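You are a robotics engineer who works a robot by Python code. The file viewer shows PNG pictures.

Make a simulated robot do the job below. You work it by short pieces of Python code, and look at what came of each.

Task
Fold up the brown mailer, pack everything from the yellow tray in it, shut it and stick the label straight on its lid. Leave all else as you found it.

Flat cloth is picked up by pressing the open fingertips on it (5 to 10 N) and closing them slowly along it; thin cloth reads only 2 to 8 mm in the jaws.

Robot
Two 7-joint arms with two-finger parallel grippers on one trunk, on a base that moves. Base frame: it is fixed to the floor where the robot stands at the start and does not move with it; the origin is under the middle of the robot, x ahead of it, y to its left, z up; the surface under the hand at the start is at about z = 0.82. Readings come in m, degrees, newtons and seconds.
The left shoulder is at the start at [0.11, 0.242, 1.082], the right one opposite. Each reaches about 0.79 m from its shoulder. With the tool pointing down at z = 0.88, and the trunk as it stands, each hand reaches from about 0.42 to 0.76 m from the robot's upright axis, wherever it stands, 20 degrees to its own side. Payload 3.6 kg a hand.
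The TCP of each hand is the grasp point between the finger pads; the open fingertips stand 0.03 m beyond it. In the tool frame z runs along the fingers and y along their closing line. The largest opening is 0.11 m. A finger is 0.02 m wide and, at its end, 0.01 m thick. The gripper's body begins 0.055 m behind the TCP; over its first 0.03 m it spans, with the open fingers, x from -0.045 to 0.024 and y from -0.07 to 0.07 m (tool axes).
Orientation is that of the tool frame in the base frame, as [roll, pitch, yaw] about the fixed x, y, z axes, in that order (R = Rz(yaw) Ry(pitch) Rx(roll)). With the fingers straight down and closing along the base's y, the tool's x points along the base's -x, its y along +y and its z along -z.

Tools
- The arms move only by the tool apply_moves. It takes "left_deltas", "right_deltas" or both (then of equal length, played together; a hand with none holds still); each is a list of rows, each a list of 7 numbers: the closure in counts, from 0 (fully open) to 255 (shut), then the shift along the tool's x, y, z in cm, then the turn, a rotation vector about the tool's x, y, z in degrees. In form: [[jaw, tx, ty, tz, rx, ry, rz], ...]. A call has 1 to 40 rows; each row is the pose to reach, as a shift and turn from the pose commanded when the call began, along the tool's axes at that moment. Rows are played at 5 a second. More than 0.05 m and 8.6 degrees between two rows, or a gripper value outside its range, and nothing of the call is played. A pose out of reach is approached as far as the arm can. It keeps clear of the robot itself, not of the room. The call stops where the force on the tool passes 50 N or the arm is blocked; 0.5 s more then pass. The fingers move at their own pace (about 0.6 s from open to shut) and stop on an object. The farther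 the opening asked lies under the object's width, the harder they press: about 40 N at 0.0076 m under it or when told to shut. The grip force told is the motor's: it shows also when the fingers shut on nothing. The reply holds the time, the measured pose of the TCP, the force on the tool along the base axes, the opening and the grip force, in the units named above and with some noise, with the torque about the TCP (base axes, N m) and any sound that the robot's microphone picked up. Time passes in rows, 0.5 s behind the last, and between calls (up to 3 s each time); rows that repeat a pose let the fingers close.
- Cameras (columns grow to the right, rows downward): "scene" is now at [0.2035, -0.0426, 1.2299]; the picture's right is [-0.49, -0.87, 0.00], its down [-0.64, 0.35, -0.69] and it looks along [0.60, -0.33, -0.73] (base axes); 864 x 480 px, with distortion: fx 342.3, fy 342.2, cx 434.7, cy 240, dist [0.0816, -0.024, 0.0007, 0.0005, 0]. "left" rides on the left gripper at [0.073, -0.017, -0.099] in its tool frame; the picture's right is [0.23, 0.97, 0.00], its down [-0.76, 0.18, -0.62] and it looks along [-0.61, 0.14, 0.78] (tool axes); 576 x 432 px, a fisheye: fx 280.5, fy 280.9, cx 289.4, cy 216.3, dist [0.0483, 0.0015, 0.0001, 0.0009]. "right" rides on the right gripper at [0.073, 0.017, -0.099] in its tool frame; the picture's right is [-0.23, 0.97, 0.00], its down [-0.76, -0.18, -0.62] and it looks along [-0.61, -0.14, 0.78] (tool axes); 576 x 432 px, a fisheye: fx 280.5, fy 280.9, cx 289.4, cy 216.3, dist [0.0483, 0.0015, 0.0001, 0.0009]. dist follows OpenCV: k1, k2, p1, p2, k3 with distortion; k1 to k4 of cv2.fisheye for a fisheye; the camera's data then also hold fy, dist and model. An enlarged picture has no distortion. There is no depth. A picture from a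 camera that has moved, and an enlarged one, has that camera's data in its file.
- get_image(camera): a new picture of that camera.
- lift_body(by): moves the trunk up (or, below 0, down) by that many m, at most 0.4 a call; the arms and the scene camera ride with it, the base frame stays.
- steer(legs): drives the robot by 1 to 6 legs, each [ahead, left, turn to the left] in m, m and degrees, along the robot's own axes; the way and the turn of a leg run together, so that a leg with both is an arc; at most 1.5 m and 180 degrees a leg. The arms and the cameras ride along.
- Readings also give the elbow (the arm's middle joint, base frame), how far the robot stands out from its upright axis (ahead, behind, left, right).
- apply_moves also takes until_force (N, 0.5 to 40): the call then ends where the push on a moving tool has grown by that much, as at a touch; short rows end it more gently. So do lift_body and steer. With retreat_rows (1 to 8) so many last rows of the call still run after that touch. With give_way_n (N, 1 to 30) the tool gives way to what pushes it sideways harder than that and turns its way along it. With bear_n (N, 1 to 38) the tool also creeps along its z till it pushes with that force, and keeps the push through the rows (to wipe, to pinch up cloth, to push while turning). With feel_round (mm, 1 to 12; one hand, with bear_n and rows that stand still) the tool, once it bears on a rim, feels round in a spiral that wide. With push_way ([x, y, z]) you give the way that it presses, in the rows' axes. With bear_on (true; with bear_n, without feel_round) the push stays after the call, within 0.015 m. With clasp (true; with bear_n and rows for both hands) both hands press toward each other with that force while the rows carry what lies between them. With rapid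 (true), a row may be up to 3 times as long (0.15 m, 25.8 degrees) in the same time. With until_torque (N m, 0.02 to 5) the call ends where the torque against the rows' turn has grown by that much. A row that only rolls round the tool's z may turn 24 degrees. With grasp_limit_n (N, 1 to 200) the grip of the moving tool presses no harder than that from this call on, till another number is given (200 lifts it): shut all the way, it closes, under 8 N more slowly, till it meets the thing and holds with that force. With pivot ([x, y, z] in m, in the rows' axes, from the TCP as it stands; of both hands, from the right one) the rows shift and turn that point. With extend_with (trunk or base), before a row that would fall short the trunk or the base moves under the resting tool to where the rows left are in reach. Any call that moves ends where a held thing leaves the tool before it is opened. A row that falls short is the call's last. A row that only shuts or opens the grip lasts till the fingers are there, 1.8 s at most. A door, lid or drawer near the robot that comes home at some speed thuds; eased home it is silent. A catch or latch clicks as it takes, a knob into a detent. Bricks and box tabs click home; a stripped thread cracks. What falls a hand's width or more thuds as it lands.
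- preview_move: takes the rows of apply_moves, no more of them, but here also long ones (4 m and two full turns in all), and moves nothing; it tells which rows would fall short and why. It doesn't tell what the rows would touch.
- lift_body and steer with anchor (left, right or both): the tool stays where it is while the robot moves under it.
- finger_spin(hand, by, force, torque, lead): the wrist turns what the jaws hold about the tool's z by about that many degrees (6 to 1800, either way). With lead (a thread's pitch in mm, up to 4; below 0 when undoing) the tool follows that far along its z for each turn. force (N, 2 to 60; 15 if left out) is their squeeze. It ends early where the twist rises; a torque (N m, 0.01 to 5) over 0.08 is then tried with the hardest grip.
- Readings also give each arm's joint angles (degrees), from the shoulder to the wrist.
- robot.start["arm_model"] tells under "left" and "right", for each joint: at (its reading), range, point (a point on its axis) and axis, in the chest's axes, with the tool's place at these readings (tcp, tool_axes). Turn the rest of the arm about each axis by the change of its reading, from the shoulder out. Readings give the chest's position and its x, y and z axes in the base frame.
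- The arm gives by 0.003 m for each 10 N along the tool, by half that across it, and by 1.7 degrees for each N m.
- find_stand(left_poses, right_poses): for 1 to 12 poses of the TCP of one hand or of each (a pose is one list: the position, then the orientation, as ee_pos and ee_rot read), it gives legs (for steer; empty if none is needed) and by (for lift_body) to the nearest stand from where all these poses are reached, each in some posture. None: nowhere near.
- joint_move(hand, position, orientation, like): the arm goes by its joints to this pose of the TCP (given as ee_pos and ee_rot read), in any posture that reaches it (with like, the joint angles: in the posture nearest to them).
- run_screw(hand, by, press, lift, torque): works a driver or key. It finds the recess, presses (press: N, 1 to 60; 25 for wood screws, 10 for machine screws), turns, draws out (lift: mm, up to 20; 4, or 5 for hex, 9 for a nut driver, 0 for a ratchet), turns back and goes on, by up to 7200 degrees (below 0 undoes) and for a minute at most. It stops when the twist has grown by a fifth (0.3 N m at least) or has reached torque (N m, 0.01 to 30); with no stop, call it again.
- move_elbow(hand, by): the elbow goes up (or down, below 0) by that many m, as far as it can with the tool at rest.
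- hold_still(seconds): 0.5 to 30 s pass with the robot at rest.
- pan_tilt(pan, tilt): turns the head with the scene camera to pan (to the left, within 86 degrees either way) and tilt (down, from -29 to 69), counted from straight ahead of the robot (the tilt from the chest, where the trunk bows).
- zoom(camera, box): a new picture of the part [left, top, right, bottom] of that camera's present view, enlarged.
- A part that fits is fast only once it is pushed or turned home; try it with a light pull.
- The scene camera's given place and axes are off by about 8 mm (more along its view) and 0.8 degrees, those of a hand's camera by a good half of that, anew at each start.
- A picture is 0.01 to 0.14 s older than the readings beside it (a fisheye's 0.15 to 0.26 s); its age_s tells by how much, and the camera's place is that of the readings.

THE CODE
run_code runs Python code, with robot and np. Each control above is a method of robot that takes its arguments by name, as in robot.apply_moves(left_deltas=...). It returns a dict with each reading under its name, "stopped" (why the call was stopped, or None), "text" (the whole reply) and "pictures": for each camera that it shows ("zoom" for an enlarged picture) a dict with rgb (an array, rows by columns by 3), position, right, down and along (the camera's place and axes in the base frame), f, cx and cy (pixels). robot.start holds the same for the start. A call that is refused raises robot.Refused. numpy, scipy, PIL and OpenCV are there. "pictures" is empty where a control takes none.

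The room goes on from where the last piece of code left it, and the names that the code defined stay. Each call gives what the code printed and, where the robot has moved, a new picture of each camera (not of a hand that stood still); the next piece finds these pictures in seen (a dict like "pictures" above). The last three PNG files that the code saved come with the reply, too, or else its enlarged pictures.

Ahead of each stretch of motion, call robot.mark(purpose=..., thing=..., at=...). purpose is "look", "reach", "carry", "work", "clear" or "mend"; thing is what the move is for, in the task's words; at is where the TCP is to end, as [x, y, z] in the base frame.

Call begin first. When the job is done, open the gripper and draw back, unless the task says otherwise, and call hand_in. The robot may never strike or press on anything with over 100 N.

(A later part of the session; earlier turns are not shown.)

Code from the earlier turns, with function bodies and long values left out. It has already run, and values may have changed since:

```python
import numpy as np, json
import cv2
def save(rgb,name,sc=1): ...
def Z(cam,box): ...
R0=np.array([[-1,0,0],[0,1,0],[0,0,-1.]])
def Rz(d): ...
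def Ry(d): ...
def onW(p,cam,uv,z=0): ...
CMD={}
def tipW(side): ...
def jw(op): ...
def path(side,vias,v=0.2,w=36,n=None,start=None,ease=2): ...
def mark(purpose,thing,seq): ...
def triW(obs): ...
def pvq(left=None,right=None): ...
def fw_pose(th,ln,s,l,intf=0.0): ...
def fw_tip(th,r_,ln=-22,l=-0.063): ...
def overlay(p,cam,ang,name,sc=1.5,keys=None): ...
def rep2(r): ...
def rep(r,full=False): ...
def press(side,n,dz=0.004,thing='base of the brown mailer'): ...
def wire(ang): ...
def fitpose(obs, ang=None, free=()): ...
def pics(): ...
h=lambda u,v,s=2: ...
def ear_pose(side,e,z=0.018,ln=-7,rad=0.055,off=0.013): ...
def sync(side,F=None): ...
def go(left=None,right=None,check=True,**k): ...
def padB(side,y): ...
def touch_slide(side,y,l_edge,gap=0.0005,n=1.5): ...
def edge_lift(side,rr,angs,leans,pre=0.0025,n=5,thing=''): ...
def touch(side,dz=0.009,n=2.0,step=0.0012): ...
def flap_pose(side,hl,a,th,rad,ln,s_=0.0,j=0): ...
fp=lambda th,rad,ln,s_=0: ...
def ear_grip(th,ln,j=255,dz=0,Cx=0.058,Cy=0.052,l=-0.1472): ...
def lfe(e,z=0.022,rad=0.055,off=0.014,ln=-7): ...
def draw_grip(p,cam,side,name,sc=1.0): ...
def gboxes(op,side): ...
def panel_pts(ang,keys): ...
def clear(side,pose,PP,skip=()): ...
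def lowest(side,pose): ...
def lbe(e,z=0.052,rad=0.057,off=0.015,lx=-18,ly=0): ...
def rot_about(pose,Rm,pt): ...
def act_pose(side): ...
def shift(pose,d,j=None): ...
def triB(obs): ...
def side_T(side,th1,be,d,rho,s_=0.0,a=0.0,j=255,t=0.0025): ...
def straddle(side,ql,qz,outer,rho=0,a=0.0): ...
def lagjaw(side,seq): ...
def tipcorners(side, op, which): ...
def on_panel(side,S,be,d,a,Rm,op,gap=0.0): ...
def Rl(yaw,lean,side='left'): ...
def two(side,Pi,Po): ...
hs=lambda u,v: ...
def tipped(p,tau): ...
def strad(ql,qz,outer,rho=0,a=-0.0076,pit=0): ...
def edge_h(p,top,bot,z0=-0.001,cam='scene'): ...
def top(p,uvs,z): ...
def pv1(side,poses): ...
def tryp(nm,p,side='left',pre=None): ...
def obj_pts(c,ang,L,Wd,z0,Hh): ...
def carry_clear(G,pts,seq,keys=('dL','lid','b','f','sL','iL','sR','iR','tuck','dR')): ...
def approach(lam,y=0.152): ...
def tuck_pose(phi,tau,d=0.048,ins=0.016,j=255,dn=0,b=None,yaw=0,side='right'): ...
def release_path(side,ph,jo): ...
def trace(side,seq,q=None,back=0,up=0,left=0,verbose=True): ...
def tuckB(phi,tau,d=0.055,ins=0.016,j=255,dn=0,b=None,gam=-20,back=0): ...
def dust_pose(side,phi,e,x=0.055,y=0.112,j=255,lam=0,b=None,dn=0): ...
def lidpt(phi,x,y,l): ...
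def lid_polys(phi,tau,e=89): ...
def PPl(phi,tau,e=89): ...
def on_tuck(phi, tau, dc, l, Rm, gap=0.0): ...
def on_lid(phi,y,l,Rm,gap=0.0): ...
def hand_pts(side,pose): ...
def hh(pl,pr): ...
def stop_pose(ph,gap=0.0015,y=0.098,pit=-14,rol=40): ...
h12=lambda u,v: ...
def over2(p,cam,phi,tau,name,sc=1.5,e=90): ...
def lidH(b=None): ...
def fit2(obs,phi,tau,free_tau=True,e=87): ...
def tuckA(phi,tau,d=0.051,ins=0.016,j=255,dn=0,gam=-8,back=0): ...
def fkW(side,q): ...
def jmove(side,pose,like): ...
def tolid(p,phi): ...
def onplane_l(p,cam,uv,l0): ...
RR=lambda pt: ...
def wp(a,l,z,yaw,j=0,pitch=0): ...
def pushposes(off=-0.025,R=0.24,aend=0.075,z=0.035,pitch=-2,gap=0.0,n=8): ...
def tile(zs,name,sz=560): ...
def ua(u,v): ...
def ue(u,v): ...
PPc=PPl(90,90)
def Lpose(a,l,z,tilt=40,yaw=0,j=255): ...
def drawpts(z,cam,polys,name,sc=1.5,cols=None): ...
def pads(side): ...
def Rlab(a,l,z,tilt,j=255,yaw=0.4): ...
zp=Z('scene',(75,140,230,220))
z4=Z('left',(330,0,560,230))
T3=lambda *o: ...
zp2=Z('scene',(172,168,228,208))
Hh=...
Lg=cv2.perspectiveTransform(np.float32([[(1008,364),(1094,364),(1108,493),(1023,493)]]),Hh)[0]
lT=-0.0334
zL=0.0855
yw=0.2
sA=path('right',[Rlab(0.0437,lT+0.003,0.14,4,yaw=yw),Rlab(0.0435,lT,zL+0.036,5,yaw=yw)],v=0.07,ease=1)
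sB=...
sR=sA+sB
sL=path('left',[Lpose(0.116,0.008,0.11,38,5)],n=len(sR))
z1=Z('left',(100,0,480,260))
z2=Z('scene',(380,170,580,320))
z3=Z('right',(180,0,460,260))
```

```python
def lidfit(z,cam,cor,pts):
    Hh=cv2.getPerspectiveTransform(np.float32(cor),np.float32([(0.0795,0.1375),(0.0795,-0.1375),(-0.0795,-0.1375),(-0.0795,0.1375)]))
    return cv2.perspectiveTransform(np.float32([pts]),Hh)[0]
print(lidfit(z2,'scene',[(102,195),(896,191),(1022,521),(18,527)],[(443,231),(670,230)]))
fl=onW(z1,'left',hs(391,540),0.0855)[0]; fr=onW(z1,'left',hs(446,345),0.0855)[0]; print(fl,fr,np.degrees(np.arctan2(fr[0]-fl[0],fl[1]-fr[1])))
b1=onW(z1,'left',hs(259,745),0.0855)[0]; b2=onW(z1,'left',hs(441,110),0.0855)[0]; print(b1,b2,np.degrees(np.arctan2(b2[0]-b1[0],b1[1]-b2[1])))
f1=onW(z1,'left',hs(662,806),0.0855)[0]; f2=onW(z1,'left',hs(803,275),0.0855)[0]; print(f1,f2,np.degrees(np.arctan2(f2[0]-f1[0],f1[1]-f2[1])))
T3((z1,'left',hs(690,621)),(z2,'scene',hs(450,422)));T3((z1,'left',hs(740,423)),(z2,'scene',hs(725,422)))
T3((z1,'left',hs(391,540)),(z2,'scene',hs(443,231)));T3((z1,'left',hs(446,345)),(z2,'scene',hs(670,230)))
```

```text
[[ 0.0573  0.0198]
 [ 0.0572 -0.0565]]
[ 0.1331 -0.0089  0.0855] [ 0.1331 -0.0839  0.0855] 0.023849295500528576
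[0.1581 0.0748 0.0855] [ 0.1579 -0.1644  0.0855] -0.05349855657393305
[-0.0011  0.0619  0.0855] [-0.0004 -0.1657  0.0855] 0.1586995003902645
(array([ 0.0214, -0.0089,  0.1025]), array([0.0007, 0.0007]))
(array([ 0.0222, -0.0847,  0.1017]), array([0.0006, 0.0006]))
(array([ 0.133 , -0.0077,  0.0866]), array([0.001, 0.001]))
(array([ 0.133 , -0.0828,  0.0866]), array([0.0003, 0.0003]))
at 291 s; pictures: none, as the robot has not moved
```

```python
lP=-0.0535
s1=path('left',[Lpose(0.115,-0.035,0.106,36,5),Lpose(0.114,lP,0.098,35,5)],v=0.1,ease=1)
s2=[Lpose(0.114,lP,z,35,5) for z in (0.095,0.093,0.0915,0.090,0.0885,0.087)]
print(hh(s2[-1],act_pose('right')))
mark('work','label',s2[:4]); r=go(left=s1)
r=go(left=s2,until_force=5)
z1=Z('left',(100,0,480,260)); z2=Z('scene',(380,170,580,320)); z3=Z('right',(220,40,380,240))
save(z1['rgb'],'a.png',1.5); save(z2['rgb'],'b.png',1.5); save(z3['rgb'],'c.png',1.5)
```

```text
(47.8, 'body', 'R')
t=292.2 stopped=None
 l tcp[ 0.1124 -0.0383  0.1217] tip[ 0.1138 -0.0555  0.0972] F[-0.4 -0.4  0.3] T[ 0.02 -0.    0.03] op 0.0002 gf 31.2 elb[-0.12  0.26  0.29] q[110  10 -96  57 -79  72 -64]
 r tcp[ 0.0083 -0.0339  0.107 ] tip[ 0.0373 -0.0337  0.0992] F[-1.7 -0.4  0.1] T[-0.01  0.02  0.02] op 0.0001 gf 29.7 elb[-0.14 -0.32  0.19] q[  92   19  -99  122   44 -128   54]
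 >> left joints allow a turn about the tool's z of: [100.0, -240.0] | stops so far: 1, the hardest at 51 N
   box tip left [ 0.0382 -0.0277  0.0962] planned [ 0.0384 -0.0256  0.097 ] rot err [-0.2  0.2  0.1]
t=293.9 stopped=stopped in row 6 (left hand): the force on the tool changed by as much as was asked; the commanded pose now lies on the row's line, as far along as the tool got
 l tcp[ 0.112  -0.0382  0.1162] tip[ 0.1134 -0.0555  0.0917] F[0.4 0.3 0.7] T[0.02 0.02 0.  ] op 0.0002 gf 31.3 elb[-0.11  0.26  0.28] q[109  10 -96  57 -79  71 -64]
 r tcp[ 0.0087 -0.034   0.1068] tip[ 0.0377 -0.0338  0.099 ] F[ 0.1 -0.1  0.1] T[-0.03 -0.    0.03] op 0.0001 gf 29.4 elb[-0.14 -0.32  0.19] q[  92   19 -100  122   44 -127   54]
 >> left joints allow a turn about the tool's z of: [100.0, -240.0] | stops so far: 1, the hardest at 51 N | stopped in row 6 (left hand): the force on the tool changed by as much as was asked; the commanded pose now lies on the row's line, as far along as the tool got
   box tip left [ 0.0378 -0.0276  0.0907] planned [ 0.0384 -0.0256  0.086 ] rot err [-0.2  0.2  0.1]
at 294 s; pictures: scene, left, a.png, b.png, c.png
```

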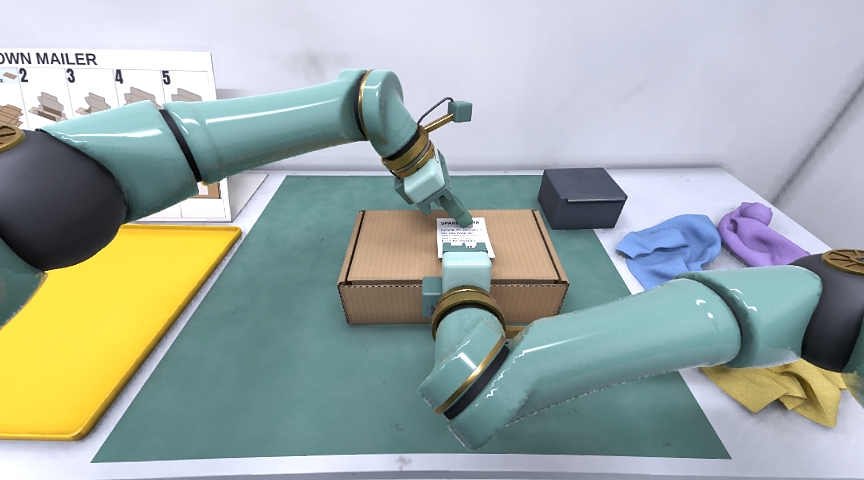

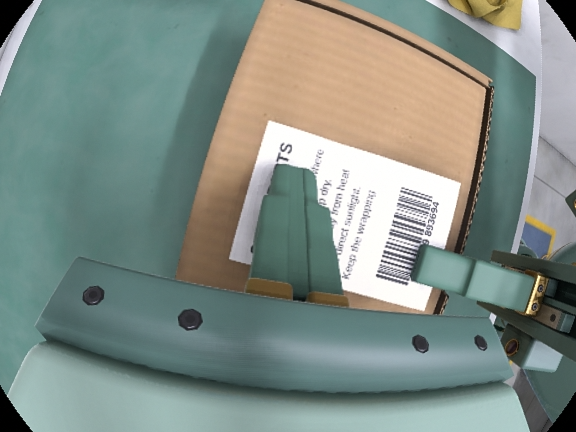

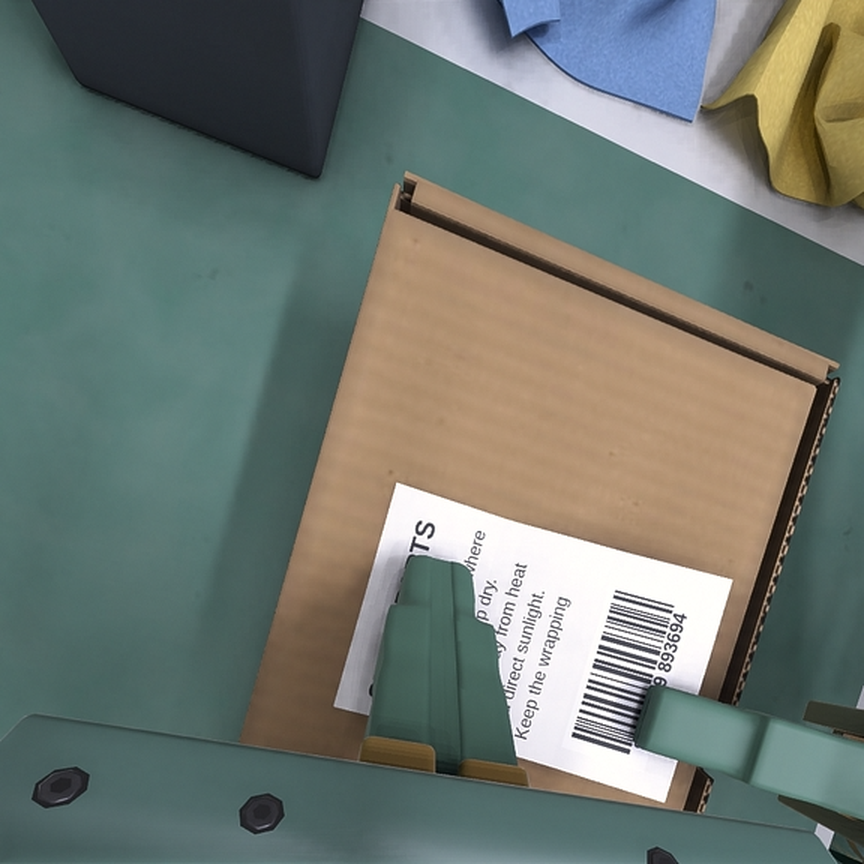

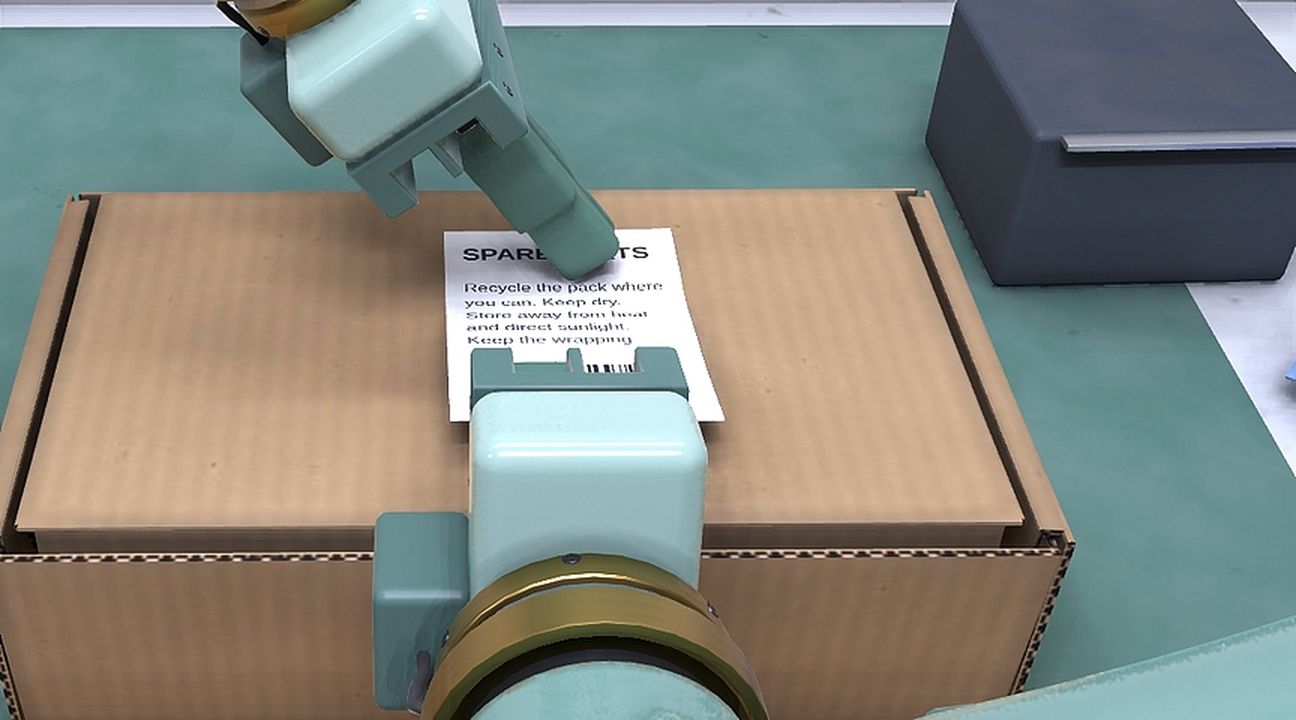

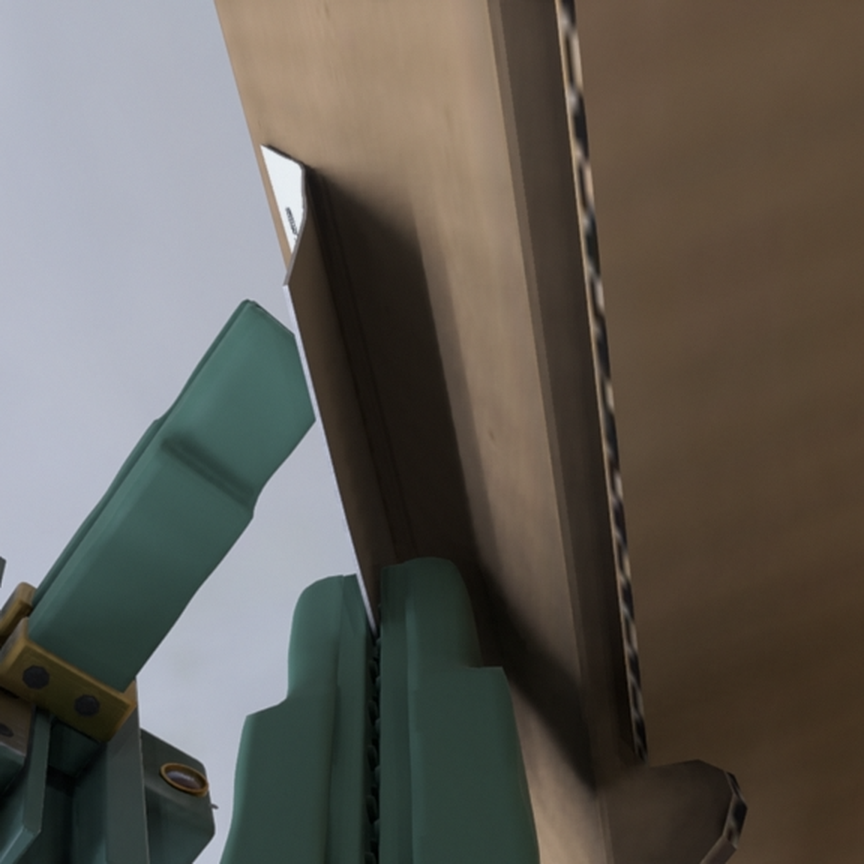

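```python
tl,Rl=tipW('left'); holdL=(255,tl+[0,0,-0.0028],Rl)
r=go(left=[(255,tl+[0,0,-0.0015],Rl),holdL,holdL,holdL])
tr,Rr_=tipW('right'); jo=jw(0.008)
sR=[(jw(0.004),tr+[0,0,0.0015],Rr_),(jo,tr+[0,0,0.003],Rr_),(jo,tr+[0,0,0.003],Rr_)]
sR+=path('right',[(jo,tr+[-0.02,0,0.005],Rr_),(jo,tr+[-0.036,-0.006,0.011],Rr_)],v=0.05,start=sR[-1],ease=1)
if r['left_mean force'][2]>2.5:
    mark('clear','label',sR); r=go(right=sR)
z1=Z('left',(100,0,480,300)); z2=Z('scene',(380,170,580,320)); z3=Z('right',(200,20,400,240))
save(z1['rgb'],'a.png',1.5); save(z2['rgb'],'b.png',1.5); save(z3['rgb'],'c.png',1.5)
```

```text
t=294.8 stopped=None
 l tcp[ 0.112  -0.0354  0.1166] tip[ 0.1136 -0.0527  0.0921] F[0.4 0.6 5.8] T[-0.04 -0.01  0.03] op 0.0002 gf 31.1 elb[-0.12  0.27  0.28] q[109  10 -96  57 -79  71 -64]
 r tcp[ 0.0087 -0.034   0.1069] tip[ 0.0377 -0.0338  0.0992] F[ 0.2 -1.  -0.2] T[-0.01  0.02  0.05] op 0.0001 gf 29.0 elb[-0.13 -0.32  0.19] q[  92   19 -100  122   44 -127   54]
 >> left joints allow a turn about the tool's z of: [100.0, -240.0] | stops so far: 1, the hardest at 51 N
   mean left [ 0.67 -0.36  5.54]
   mean right [-0.24  0.26 -0.53]
   box tip left [ 0.038  -0.0248  0.0911] planned [ 0.0377 -0.0277  0.0876] rot err [-0.2 -0.2  0.1]
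t=296.8 stopped=None
 l tcp[ 0.112  -0.0354  0.1165] tip[ 0.1135 -0.0527  0.092 ] F[-1.3 -0.8  6. ] T[-0.02  0.02 -0.03] op 0.0002 gf 31.2 elb[-0.11  0.26  0.28] q[109  10 -96  57 -79  71 -64]
 r tcp[-0.0287 -0.0406  0.1174] tip[ 0.0003 -0.0404  0.1097] F[ 0.3 -0.9  0.6] T[ 0.03 -0.04 -0.03] op 0.0083 gf 0.0 elb[-0.14 -0.32  0.17] q[  87   20  -96  129   50 -140   58]
 >> right joints allow a turn about the tool's z of: [210.0, -280.0] | stops so far: 1, the hardest at 51 N
   box tip right [-0.0752 -0.0121  0.1087] planned [-0.0741 -0.0111  0.1085] rot err [ 0.1 -0.2  0.2]
at 297 s; pictures: scene, right, a.png, b.png, c.png
```

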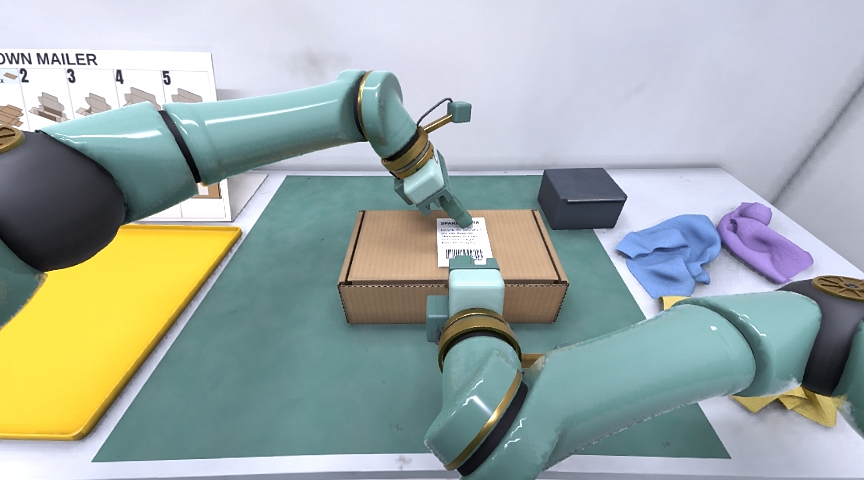

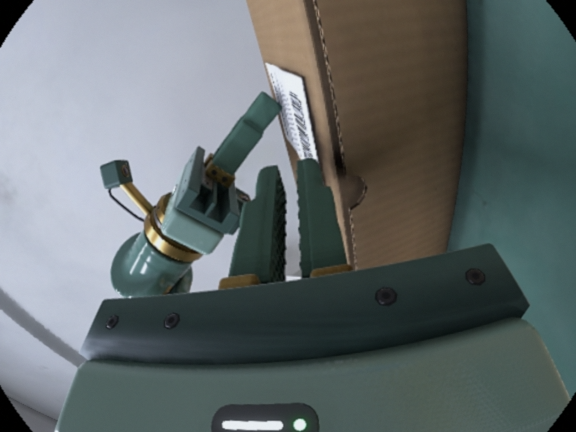

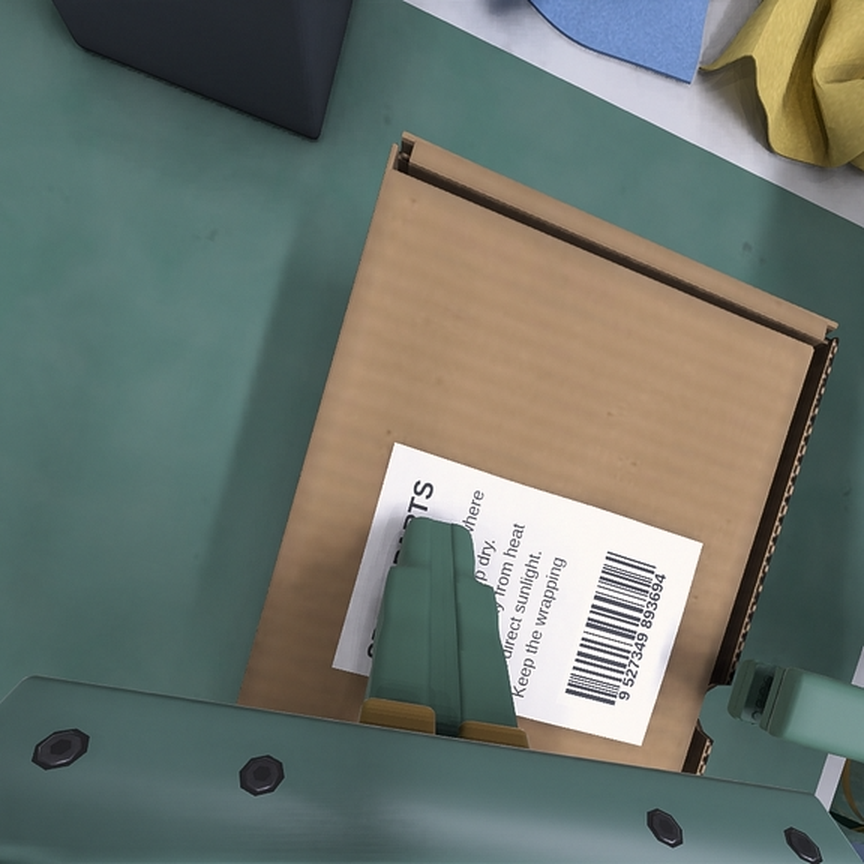

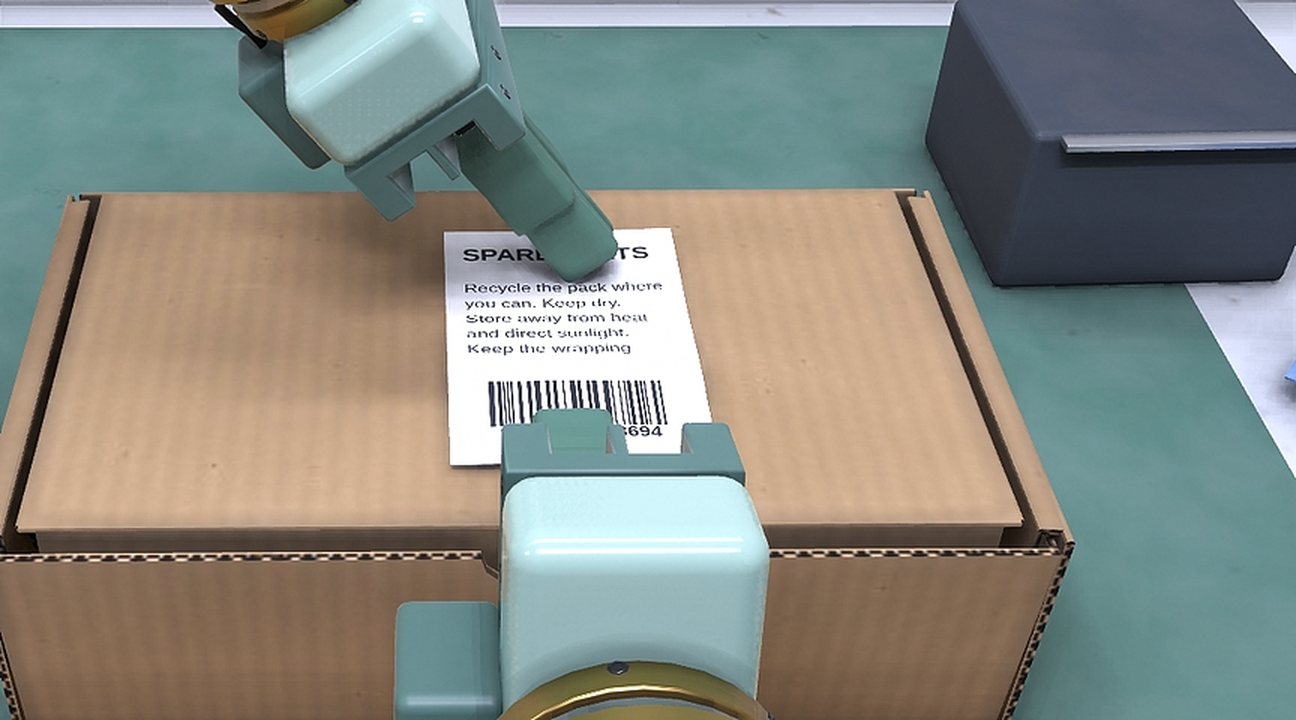

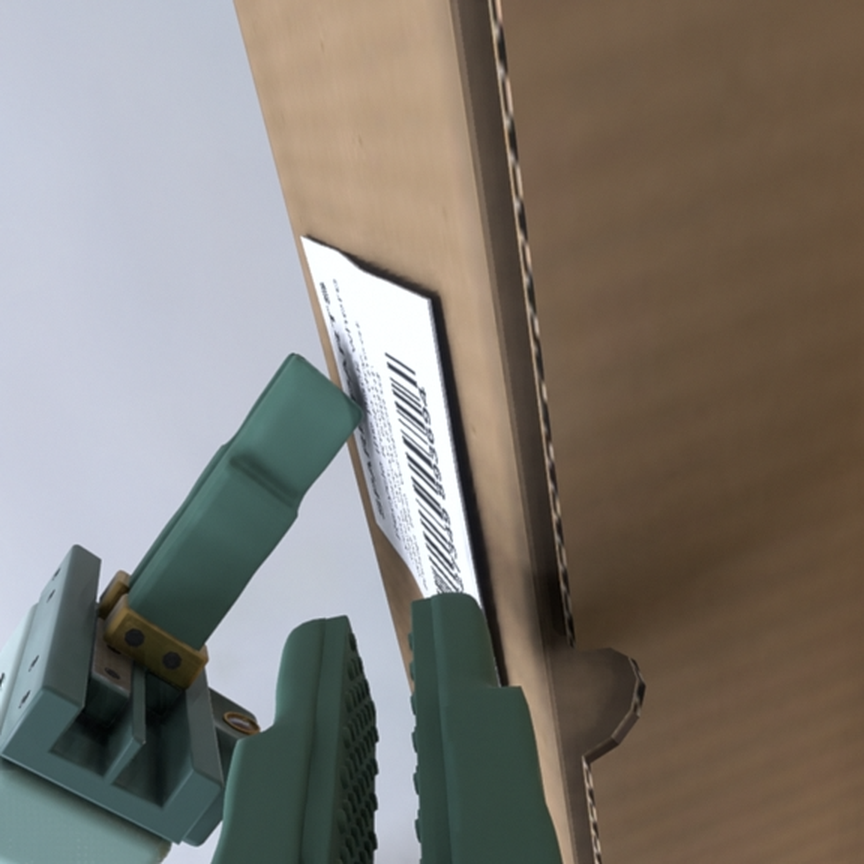

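```python
tl,Rl=tipW('left')   # 2.8 mm below touch
def dab(t_from,da,depth,lift=0.006,z0=None):
    z0=ZT if z0 is None else z0
    a0=t_from[0]; P=lambda a,z:(255,np.array([a,t_from[1],z]),Rl)
    return [P(a0,z0+lift*0.6),P(a0+da*0.25,z0+lift),P(a0+da*0.75,z0+lift),P(a0+da,z0+lift*0.7),P(a0+da,z0+0.001),P(a0+da,z0-depth*0.5),P(a0+da,z0-depth),P(a0+da,z0-depth),P(a0+da,z0-depth)]
ZT=tl[2]+0.0028
s=dab(tl,-0.037,0.0035)
print(hh(s[-1],act_pose('right')))
mark('work','label',s); r=go(left=s)
z2=Z('scene',(380,170,580,320)); z3=Z('right',(230,40,370,200))
save(z2['rgb'],'b.png',1.5); save(z3['rgb'],'c.png',1.5)
```

```text
(39.5, 'body', 'R')
t=298.6 stopped=None
 l tcp[ 0.075  -0.0353  0.1139] tip[ 0.0765 -0.0526  0.0894] F[-0.5  0.   3.6] T[-0.03  0.01  0.02] op 0.0002 gf 31.2 elb[-0.12  0.3   0.28] q[110  16 -97  72 -82  66 -53]
 r tcp[-0.0284 -0.0404  0.1172] tip[ 0.0006 -0.0402  0.1095] F[-0.2 -0.4  0.4] T[ 0.02  0.02 -0.02] op 0.0083 gf 0.1 elb[-0.14 -0.32  0.17] q[  87   19  -95  129   50 -140   58]
 >> left joints allow a turn about the tool's z of: [110.0, -230.0] | stops so far: 1, the hardest at 51 N
   mean left [-0.63  0.14  3.1 ]
   mean right [-0.06 -0.    0.23]
   box tip left [ 0.0009 -0.0246  0.0884] planned [ 0.0007 -0.0276  0.0869] rot err [-0.2 -0.1  0.2]
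at 299 s; pictures: scene, left, b.png, c.png
```

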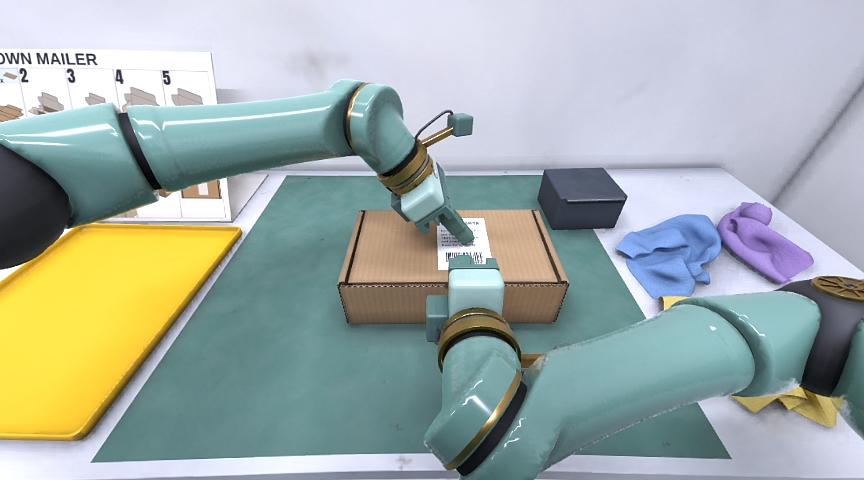

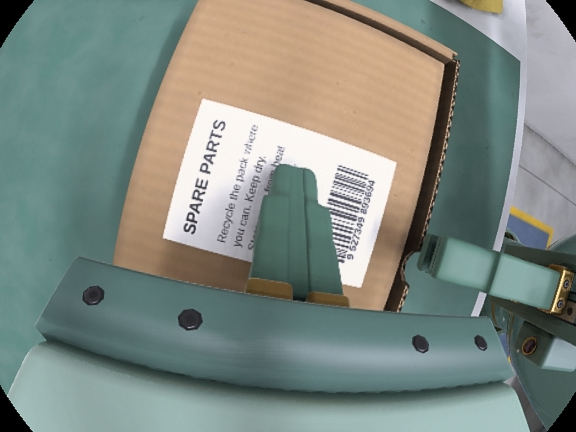

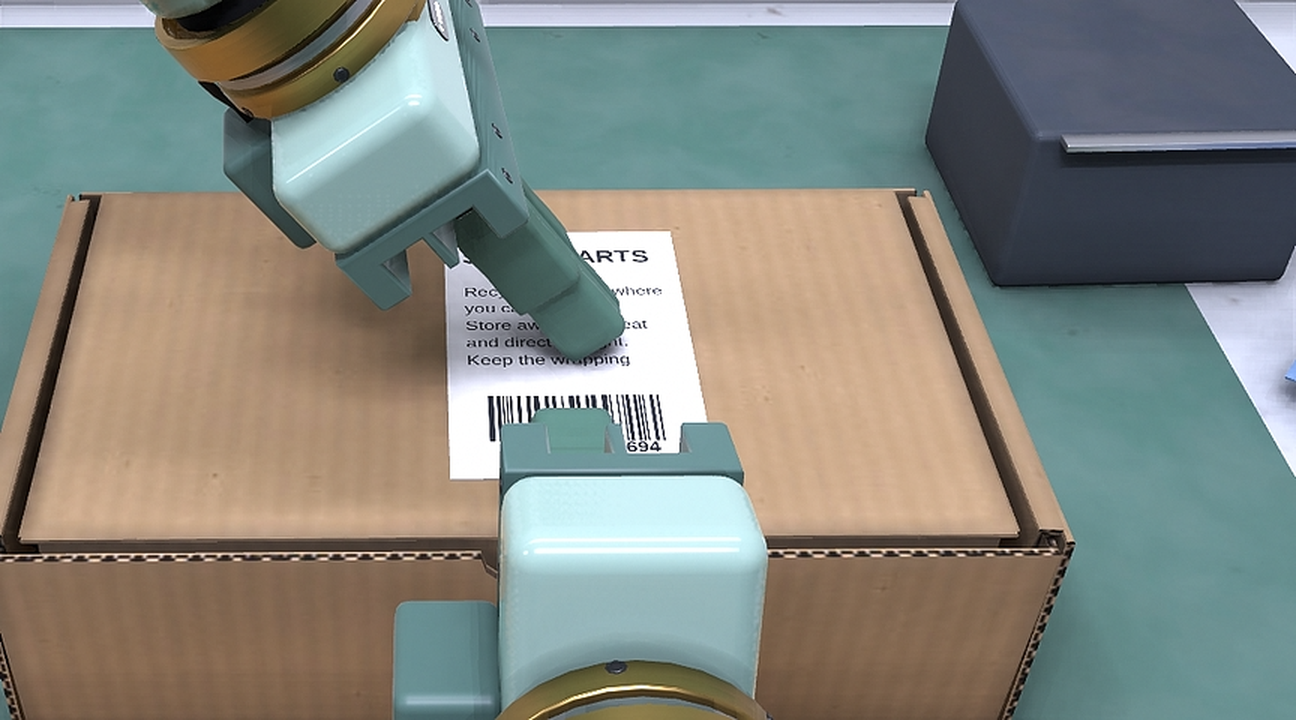

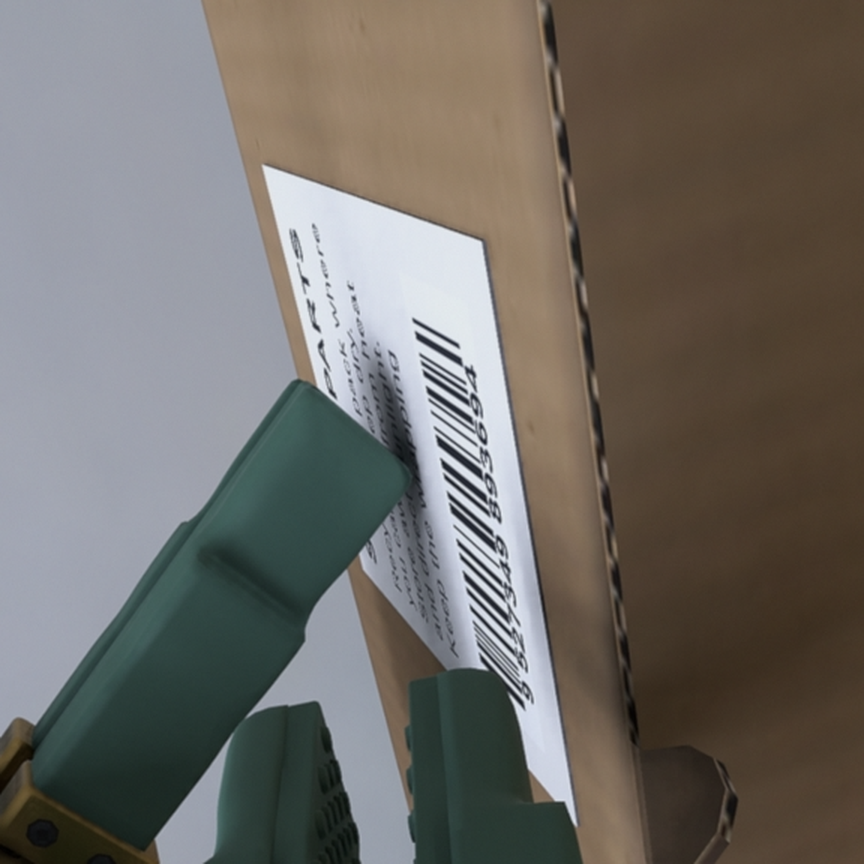

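```python
tl,Rl=tipW('left')
down=[float(x) for x in (Rl@R0).T@np.array([0,0,-1.0])]
r=go(left=[(255,tl,Rl)]*6,bear_n=6,push_way=down)
print(r['text'][:300])
z2=Z('scene',(320,170,580,340)); z3=Z('right',(230,40,370,200))
save(z2['rgb'],'b.png',1.5); save(z3['rgb'],'c.png',1.5)
```

```text
t=300.0 stopped=None
 l tcp[ 0.0751 -0.0352  0.1135] tip[ 0.0766 -0.0526  0.0891] F[-0.4 -0.9  5.8] T[-0.03 -0.01  0.02] op 0.0002 gf 31.1 elb[-0.12  0.3   0.28] q[110  16 -97  72 -82  66 -53]
 r tcp[-0.0285 -0.0404  0.1173] tip[ 0.0005 -0.0402  0.1096] F[-0.   0.4  0.1] T[0.02 0.04 0.03] op 0.0083 gf 0.0 elb[-0.14 -0.32  0.17] q[  87   19  -95  129   50 -140   58]
 >> left joints allow a turn about the tool's z of: [110.0, -230.0] | stops so far: 1, the hardest at 51 N
   mean left [-0.65  0.34  4.89]
   mean right [ 0.15 -0.    0.04]
   box tip left [ 0.001  -0.0246  0.0881] planned [ 0.0007 -0.0276  0.0869] rot err [-0.3 -0.1  0.1]
time: 300.0
left_ee_pos: [0.6268, -0.3031, 0.9345]
left_ee_rot: [179.8, -35.5, -103.8]
left_wrist_force: [-0.7, -0.7, 5.8]
left_mean force: [-0.5, 0.53, 4.89]
left_ft_torque: [-0.03, 0.0, 0.02]
left_opening: 0.0002
left_gripper_force: 31.1
left_joint angles: [109.5, 15.8, -96.8, 72.0, -81.9, 65.8, -
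at 300 s; pictures: scene, b.png, c.png
```

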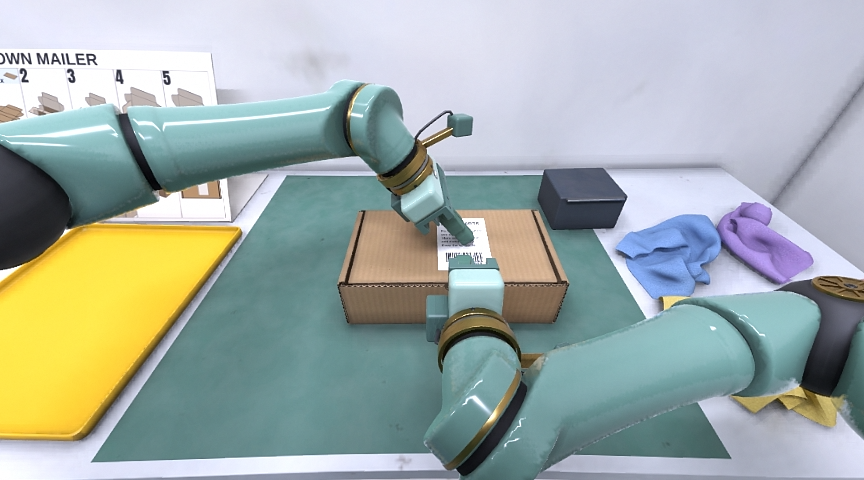

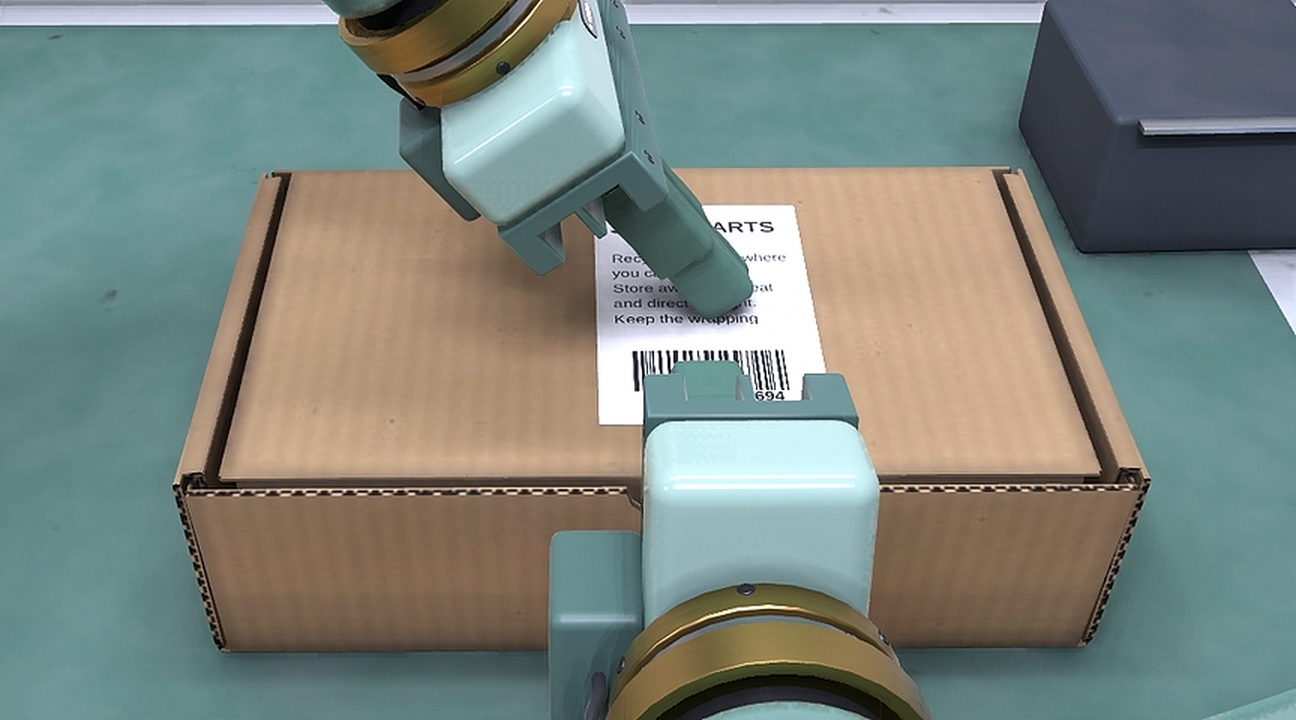

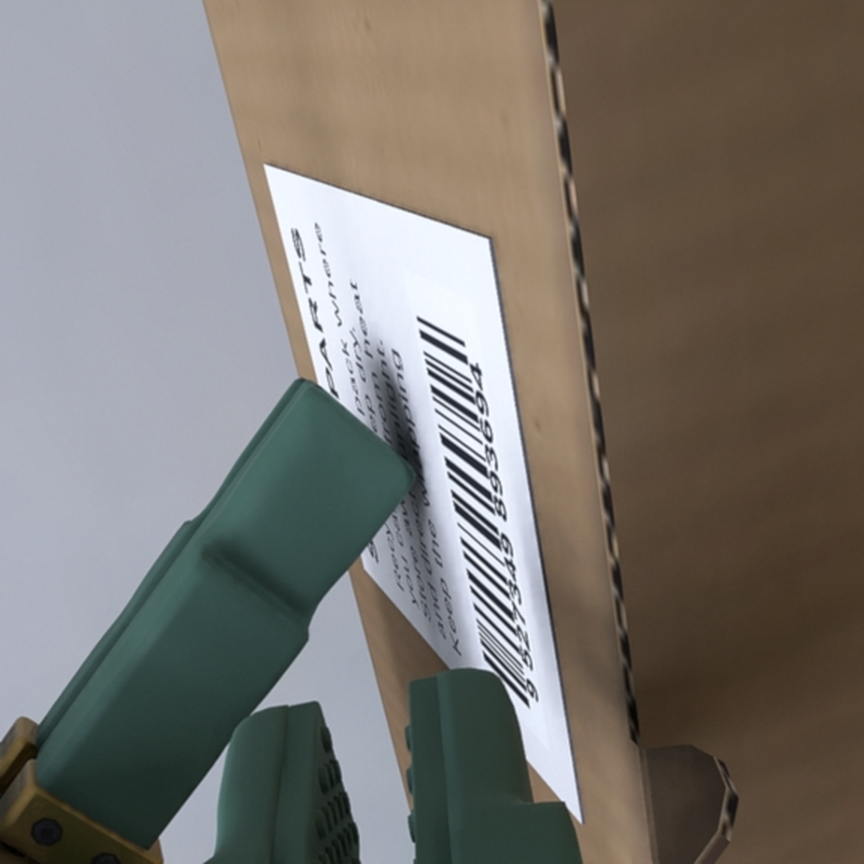

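```python
tl,Rl=tipW('left'); print(tl)
s=dab(tl,-0.037,0.003,lift=0.008,z0=0.0877)
print(hh(s[-1],act_pose('right')))
mark('work','label',s); r=go(left=s)
z2=Z('scene',(320,170,580,340)); z3=Z('right',(230,40,370,200))
save(z2['rgb'],'b.png',1.5); save(z3['rgb'],'c.png',1.5)
```

```text
[ 0.0767 -0.0532  0.0875]
(17.6, 'f+', 'R')
t=301.9 stopped=None
 l tcp[ 0.0381 -0.0356  0.1124] tip[ 0.0398 -0.0528  0.0879] F[-1.5 -0.1  9. ] T[-0.1   0.02 -0.01] op 0.0002 gf 30.5 elb[-0.13  0.32  0.29] q[111  20 -98  84 -85  61 -43]
 r tcp[-0.0288 -0.0404  0.1173] tip[ 0.0002 -0.0402  0.1097] F[-0.6  0.5  1.1] T[ 0.01 -0.02  0.  ] op 0.0083 gf 0.0 elb[-0.14 -0.32  0.17] q[  87   19  -96  129   50 -140   58]
 >> left joints allow a turn about the tool's z of: [120.0, -220.0] | stops so far: 1, the hardest at 51 N
   mean left [-1.27  0.12  9.09]
   mean right [-0.07 -0.31  0.05]
   box tip left [-0.0358 -0.0247  0.0869] planned [-0.0359 -0.025   0.0837] rot err [ 0.2 -0.3  0. ]
at 302 s; pictures: scene, left, b.png, c.png
```

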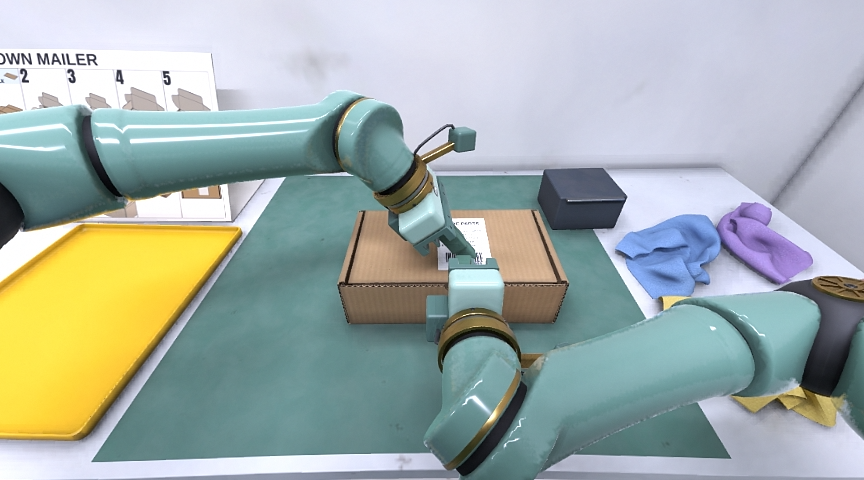

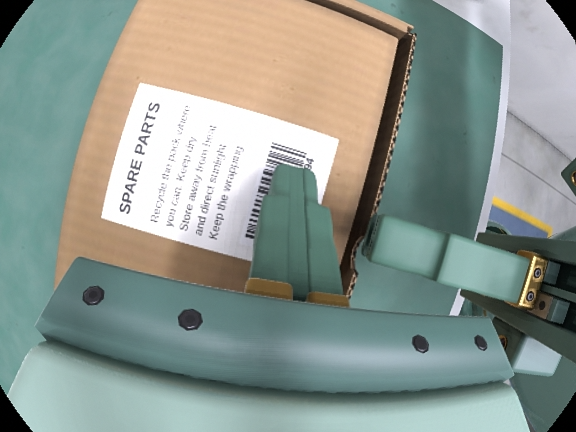

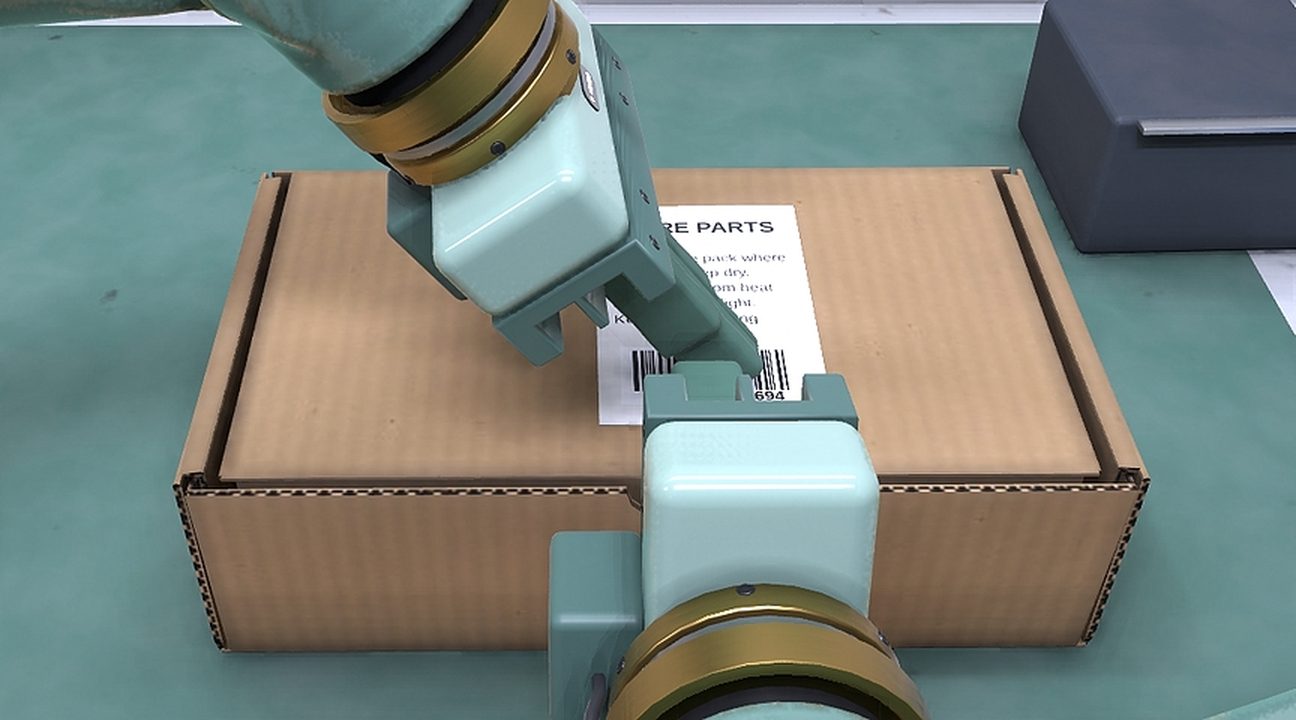

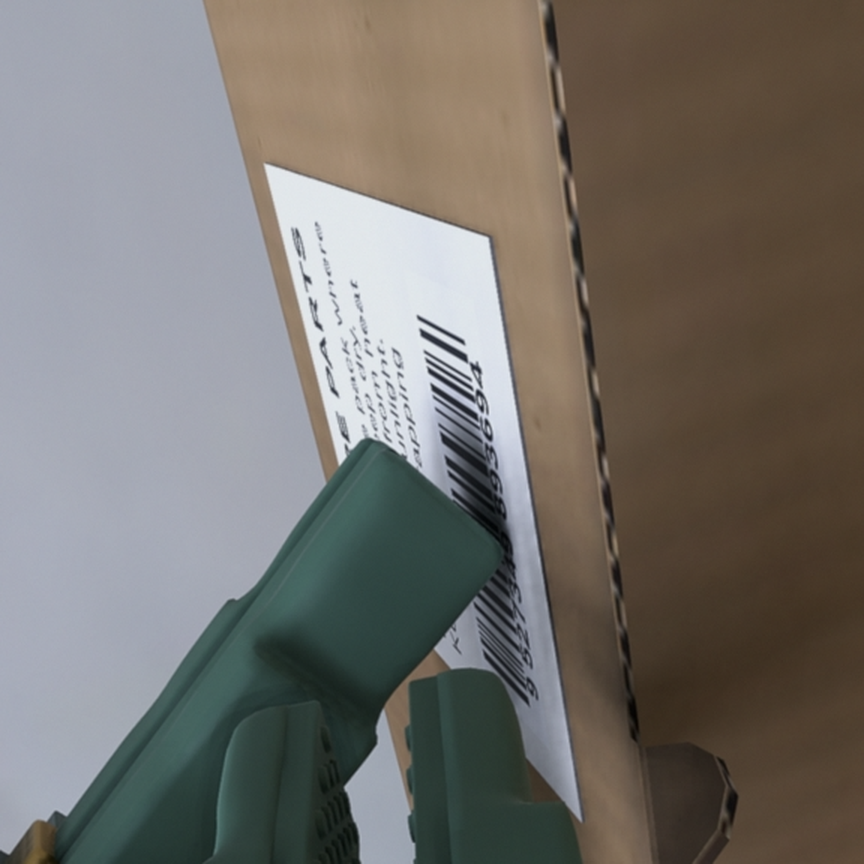

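```python
tl,Rl=tipW('left'); tr,Rr_=tipW('right')
sL=path('left',[(255,tl+[0.002,0.006,0.02],Rl),(170,tl+[0.0,0.07,0.07],Rl),Lpose(0.01,0.17,0.19,40,8,0)],v=0.16)
sR=path('right',[(CMD['right'][0],tr+[-0.008,-0.03,0.018],Rr_),Rlab(-0.012,-0.13,0.165,24,170),Rlab(-0.015,-0.235,0.20,32,0)],n=len(sL))
print(len(sL),pvq(sL,sR))
print([hh(a,b)[0] for a,b in zip(sL,sR)]); print([clear('left',a,PPc)[0][0] for a in sL]); print([clear('right',a,PPc)[0][0] for a in sR])
ok='every row is in reach' in pvq(sL,sR) and min(hh(a,b)[0] for a,b in zip(sL,sR))>10 and min(clear('right',a,PPc)[0][0] for a in sR)>8
if ok:
    mark('clear','brown mailer',sL); r=go(sL,sR)
    z2=Z('scene',(320,180,590,340)); save(z2['rgb'],'b.png',1.5)
```

```text
11 right hand would fall short: row 6, 7, 8, 9, 10, 11 (row 6: joint 4 at its end (1 is at the shoulder); short by 0.012 m and 1.0 degrees; the last pose is in reach with the trunk moved by 0.05 m; with extend_with the robot looks for a place from which the rows are in reach)
[19.7, 27.0, 48.3, 85.9, 130.5, 173.4, 211.8, 254.8, 301.0, 337.0, 349.2]
[0.9, 21.0, 41.7, 57.4, 68.9, 78.7, 86.9, 94.5, 103.5, 113.3, 117.0]
[13.9, 23.8, 35.0, 44.8, 54.0, 59.6, 63.7, 67.6, 75.2, 84.5, 88.1]
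at 302 s; pictures: scene
```

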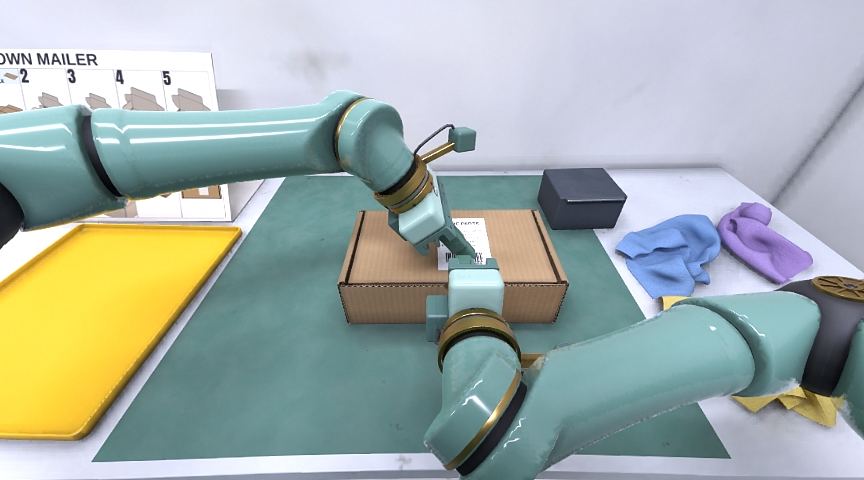

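```python
sR=path('right',[(CMD['right'][0],tr+[-0.002,-0.03,0.018],Rz(2)@Ry(3)@Rr_),Rlab(0.012,-0.14,0.165,32,170,yaw=10),Rlab(0.015,-0.255,0.19,48,0,yaw=20)],n=13)
sL=path('left',[(255,tl+[0.002,0.006,0.02],Rl),(170,tl+[0.0,0.07,0.07],Rl),Lpose(0.01,0.18,0.19,40,8,0)],n=13)
t=pvq(sL,sR); print(t)
print([hh(a,b)[0] for a,b in zip(sL,sR)]); print([clear('right',a,PPc)[0][0] for a in sR])
ok='every row is in reach' in t and min(hh(a,b)[0] for a,b in zip(sL,sR))>10 and min(clear('right',a,PPc)[0][0] for a in sR)>8
if ok:
    mark('clear','brown mailer',sL); r=go(sL,sR)
    z2=Z('scene',(320,180,590,340)); save(z2['rgb'],'b.png',1.5)
```

```text
every row is in reach
[18.4, 21.8, 36.6, 66.0, 103.7, 144.4, 183.6, 222.4, 263.9, 307.3, 352.0, 386.2, 397.7]
[13.6, 22.2, 31.8, 39.3, 46.7, 53.0, 56.5, 58.7, 62.2, 72.2, 88.3, 103.1, 108.3]
t=305.0 stopped=None
 l tcp[0.0093 0.1982 0.2143] tip[0.012  0.1794 0.1911] F[ 0.5 -0.2  0. ] T[ 0.01 -0.01  0.04] op 0.1074 gf 0.3 elb[-0.24  0.49  0.31] q[120  57 -94  98 -77  81 -67]
 r tcp[-0.0038 -0.2623  0.2115] tip[ 0.0152 -0.2554  0.1893] F[ 0.4 -0.4  0.3] T[ 0.   -0.01 -0.02] op 0.1100 gf 0.1 elb[-0.3  -0.53  0.28] q[109  70 -77 126 100 -82 -27]
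 >> left joints allow a turn about the tool's z of: [100.0, -240.0] | right joints allow a turn about the tool's z of: [200.0, -140.0] | stops so far: 1, the hardest at 51 N
   box tip left [-0.0628  0.2076  0.1901] planned [-0.0648  0.2082  0.189 ] rot err [ 0.7  0.  -0.1]
   box tip right [-0.0611 -0.2272  0.1883] planned [-0.0613 -0.2268  0.189 ] rot err [ 0.2 -0.2 -0. ]
at 305 s; pictures: scene, right, left, b.png
```

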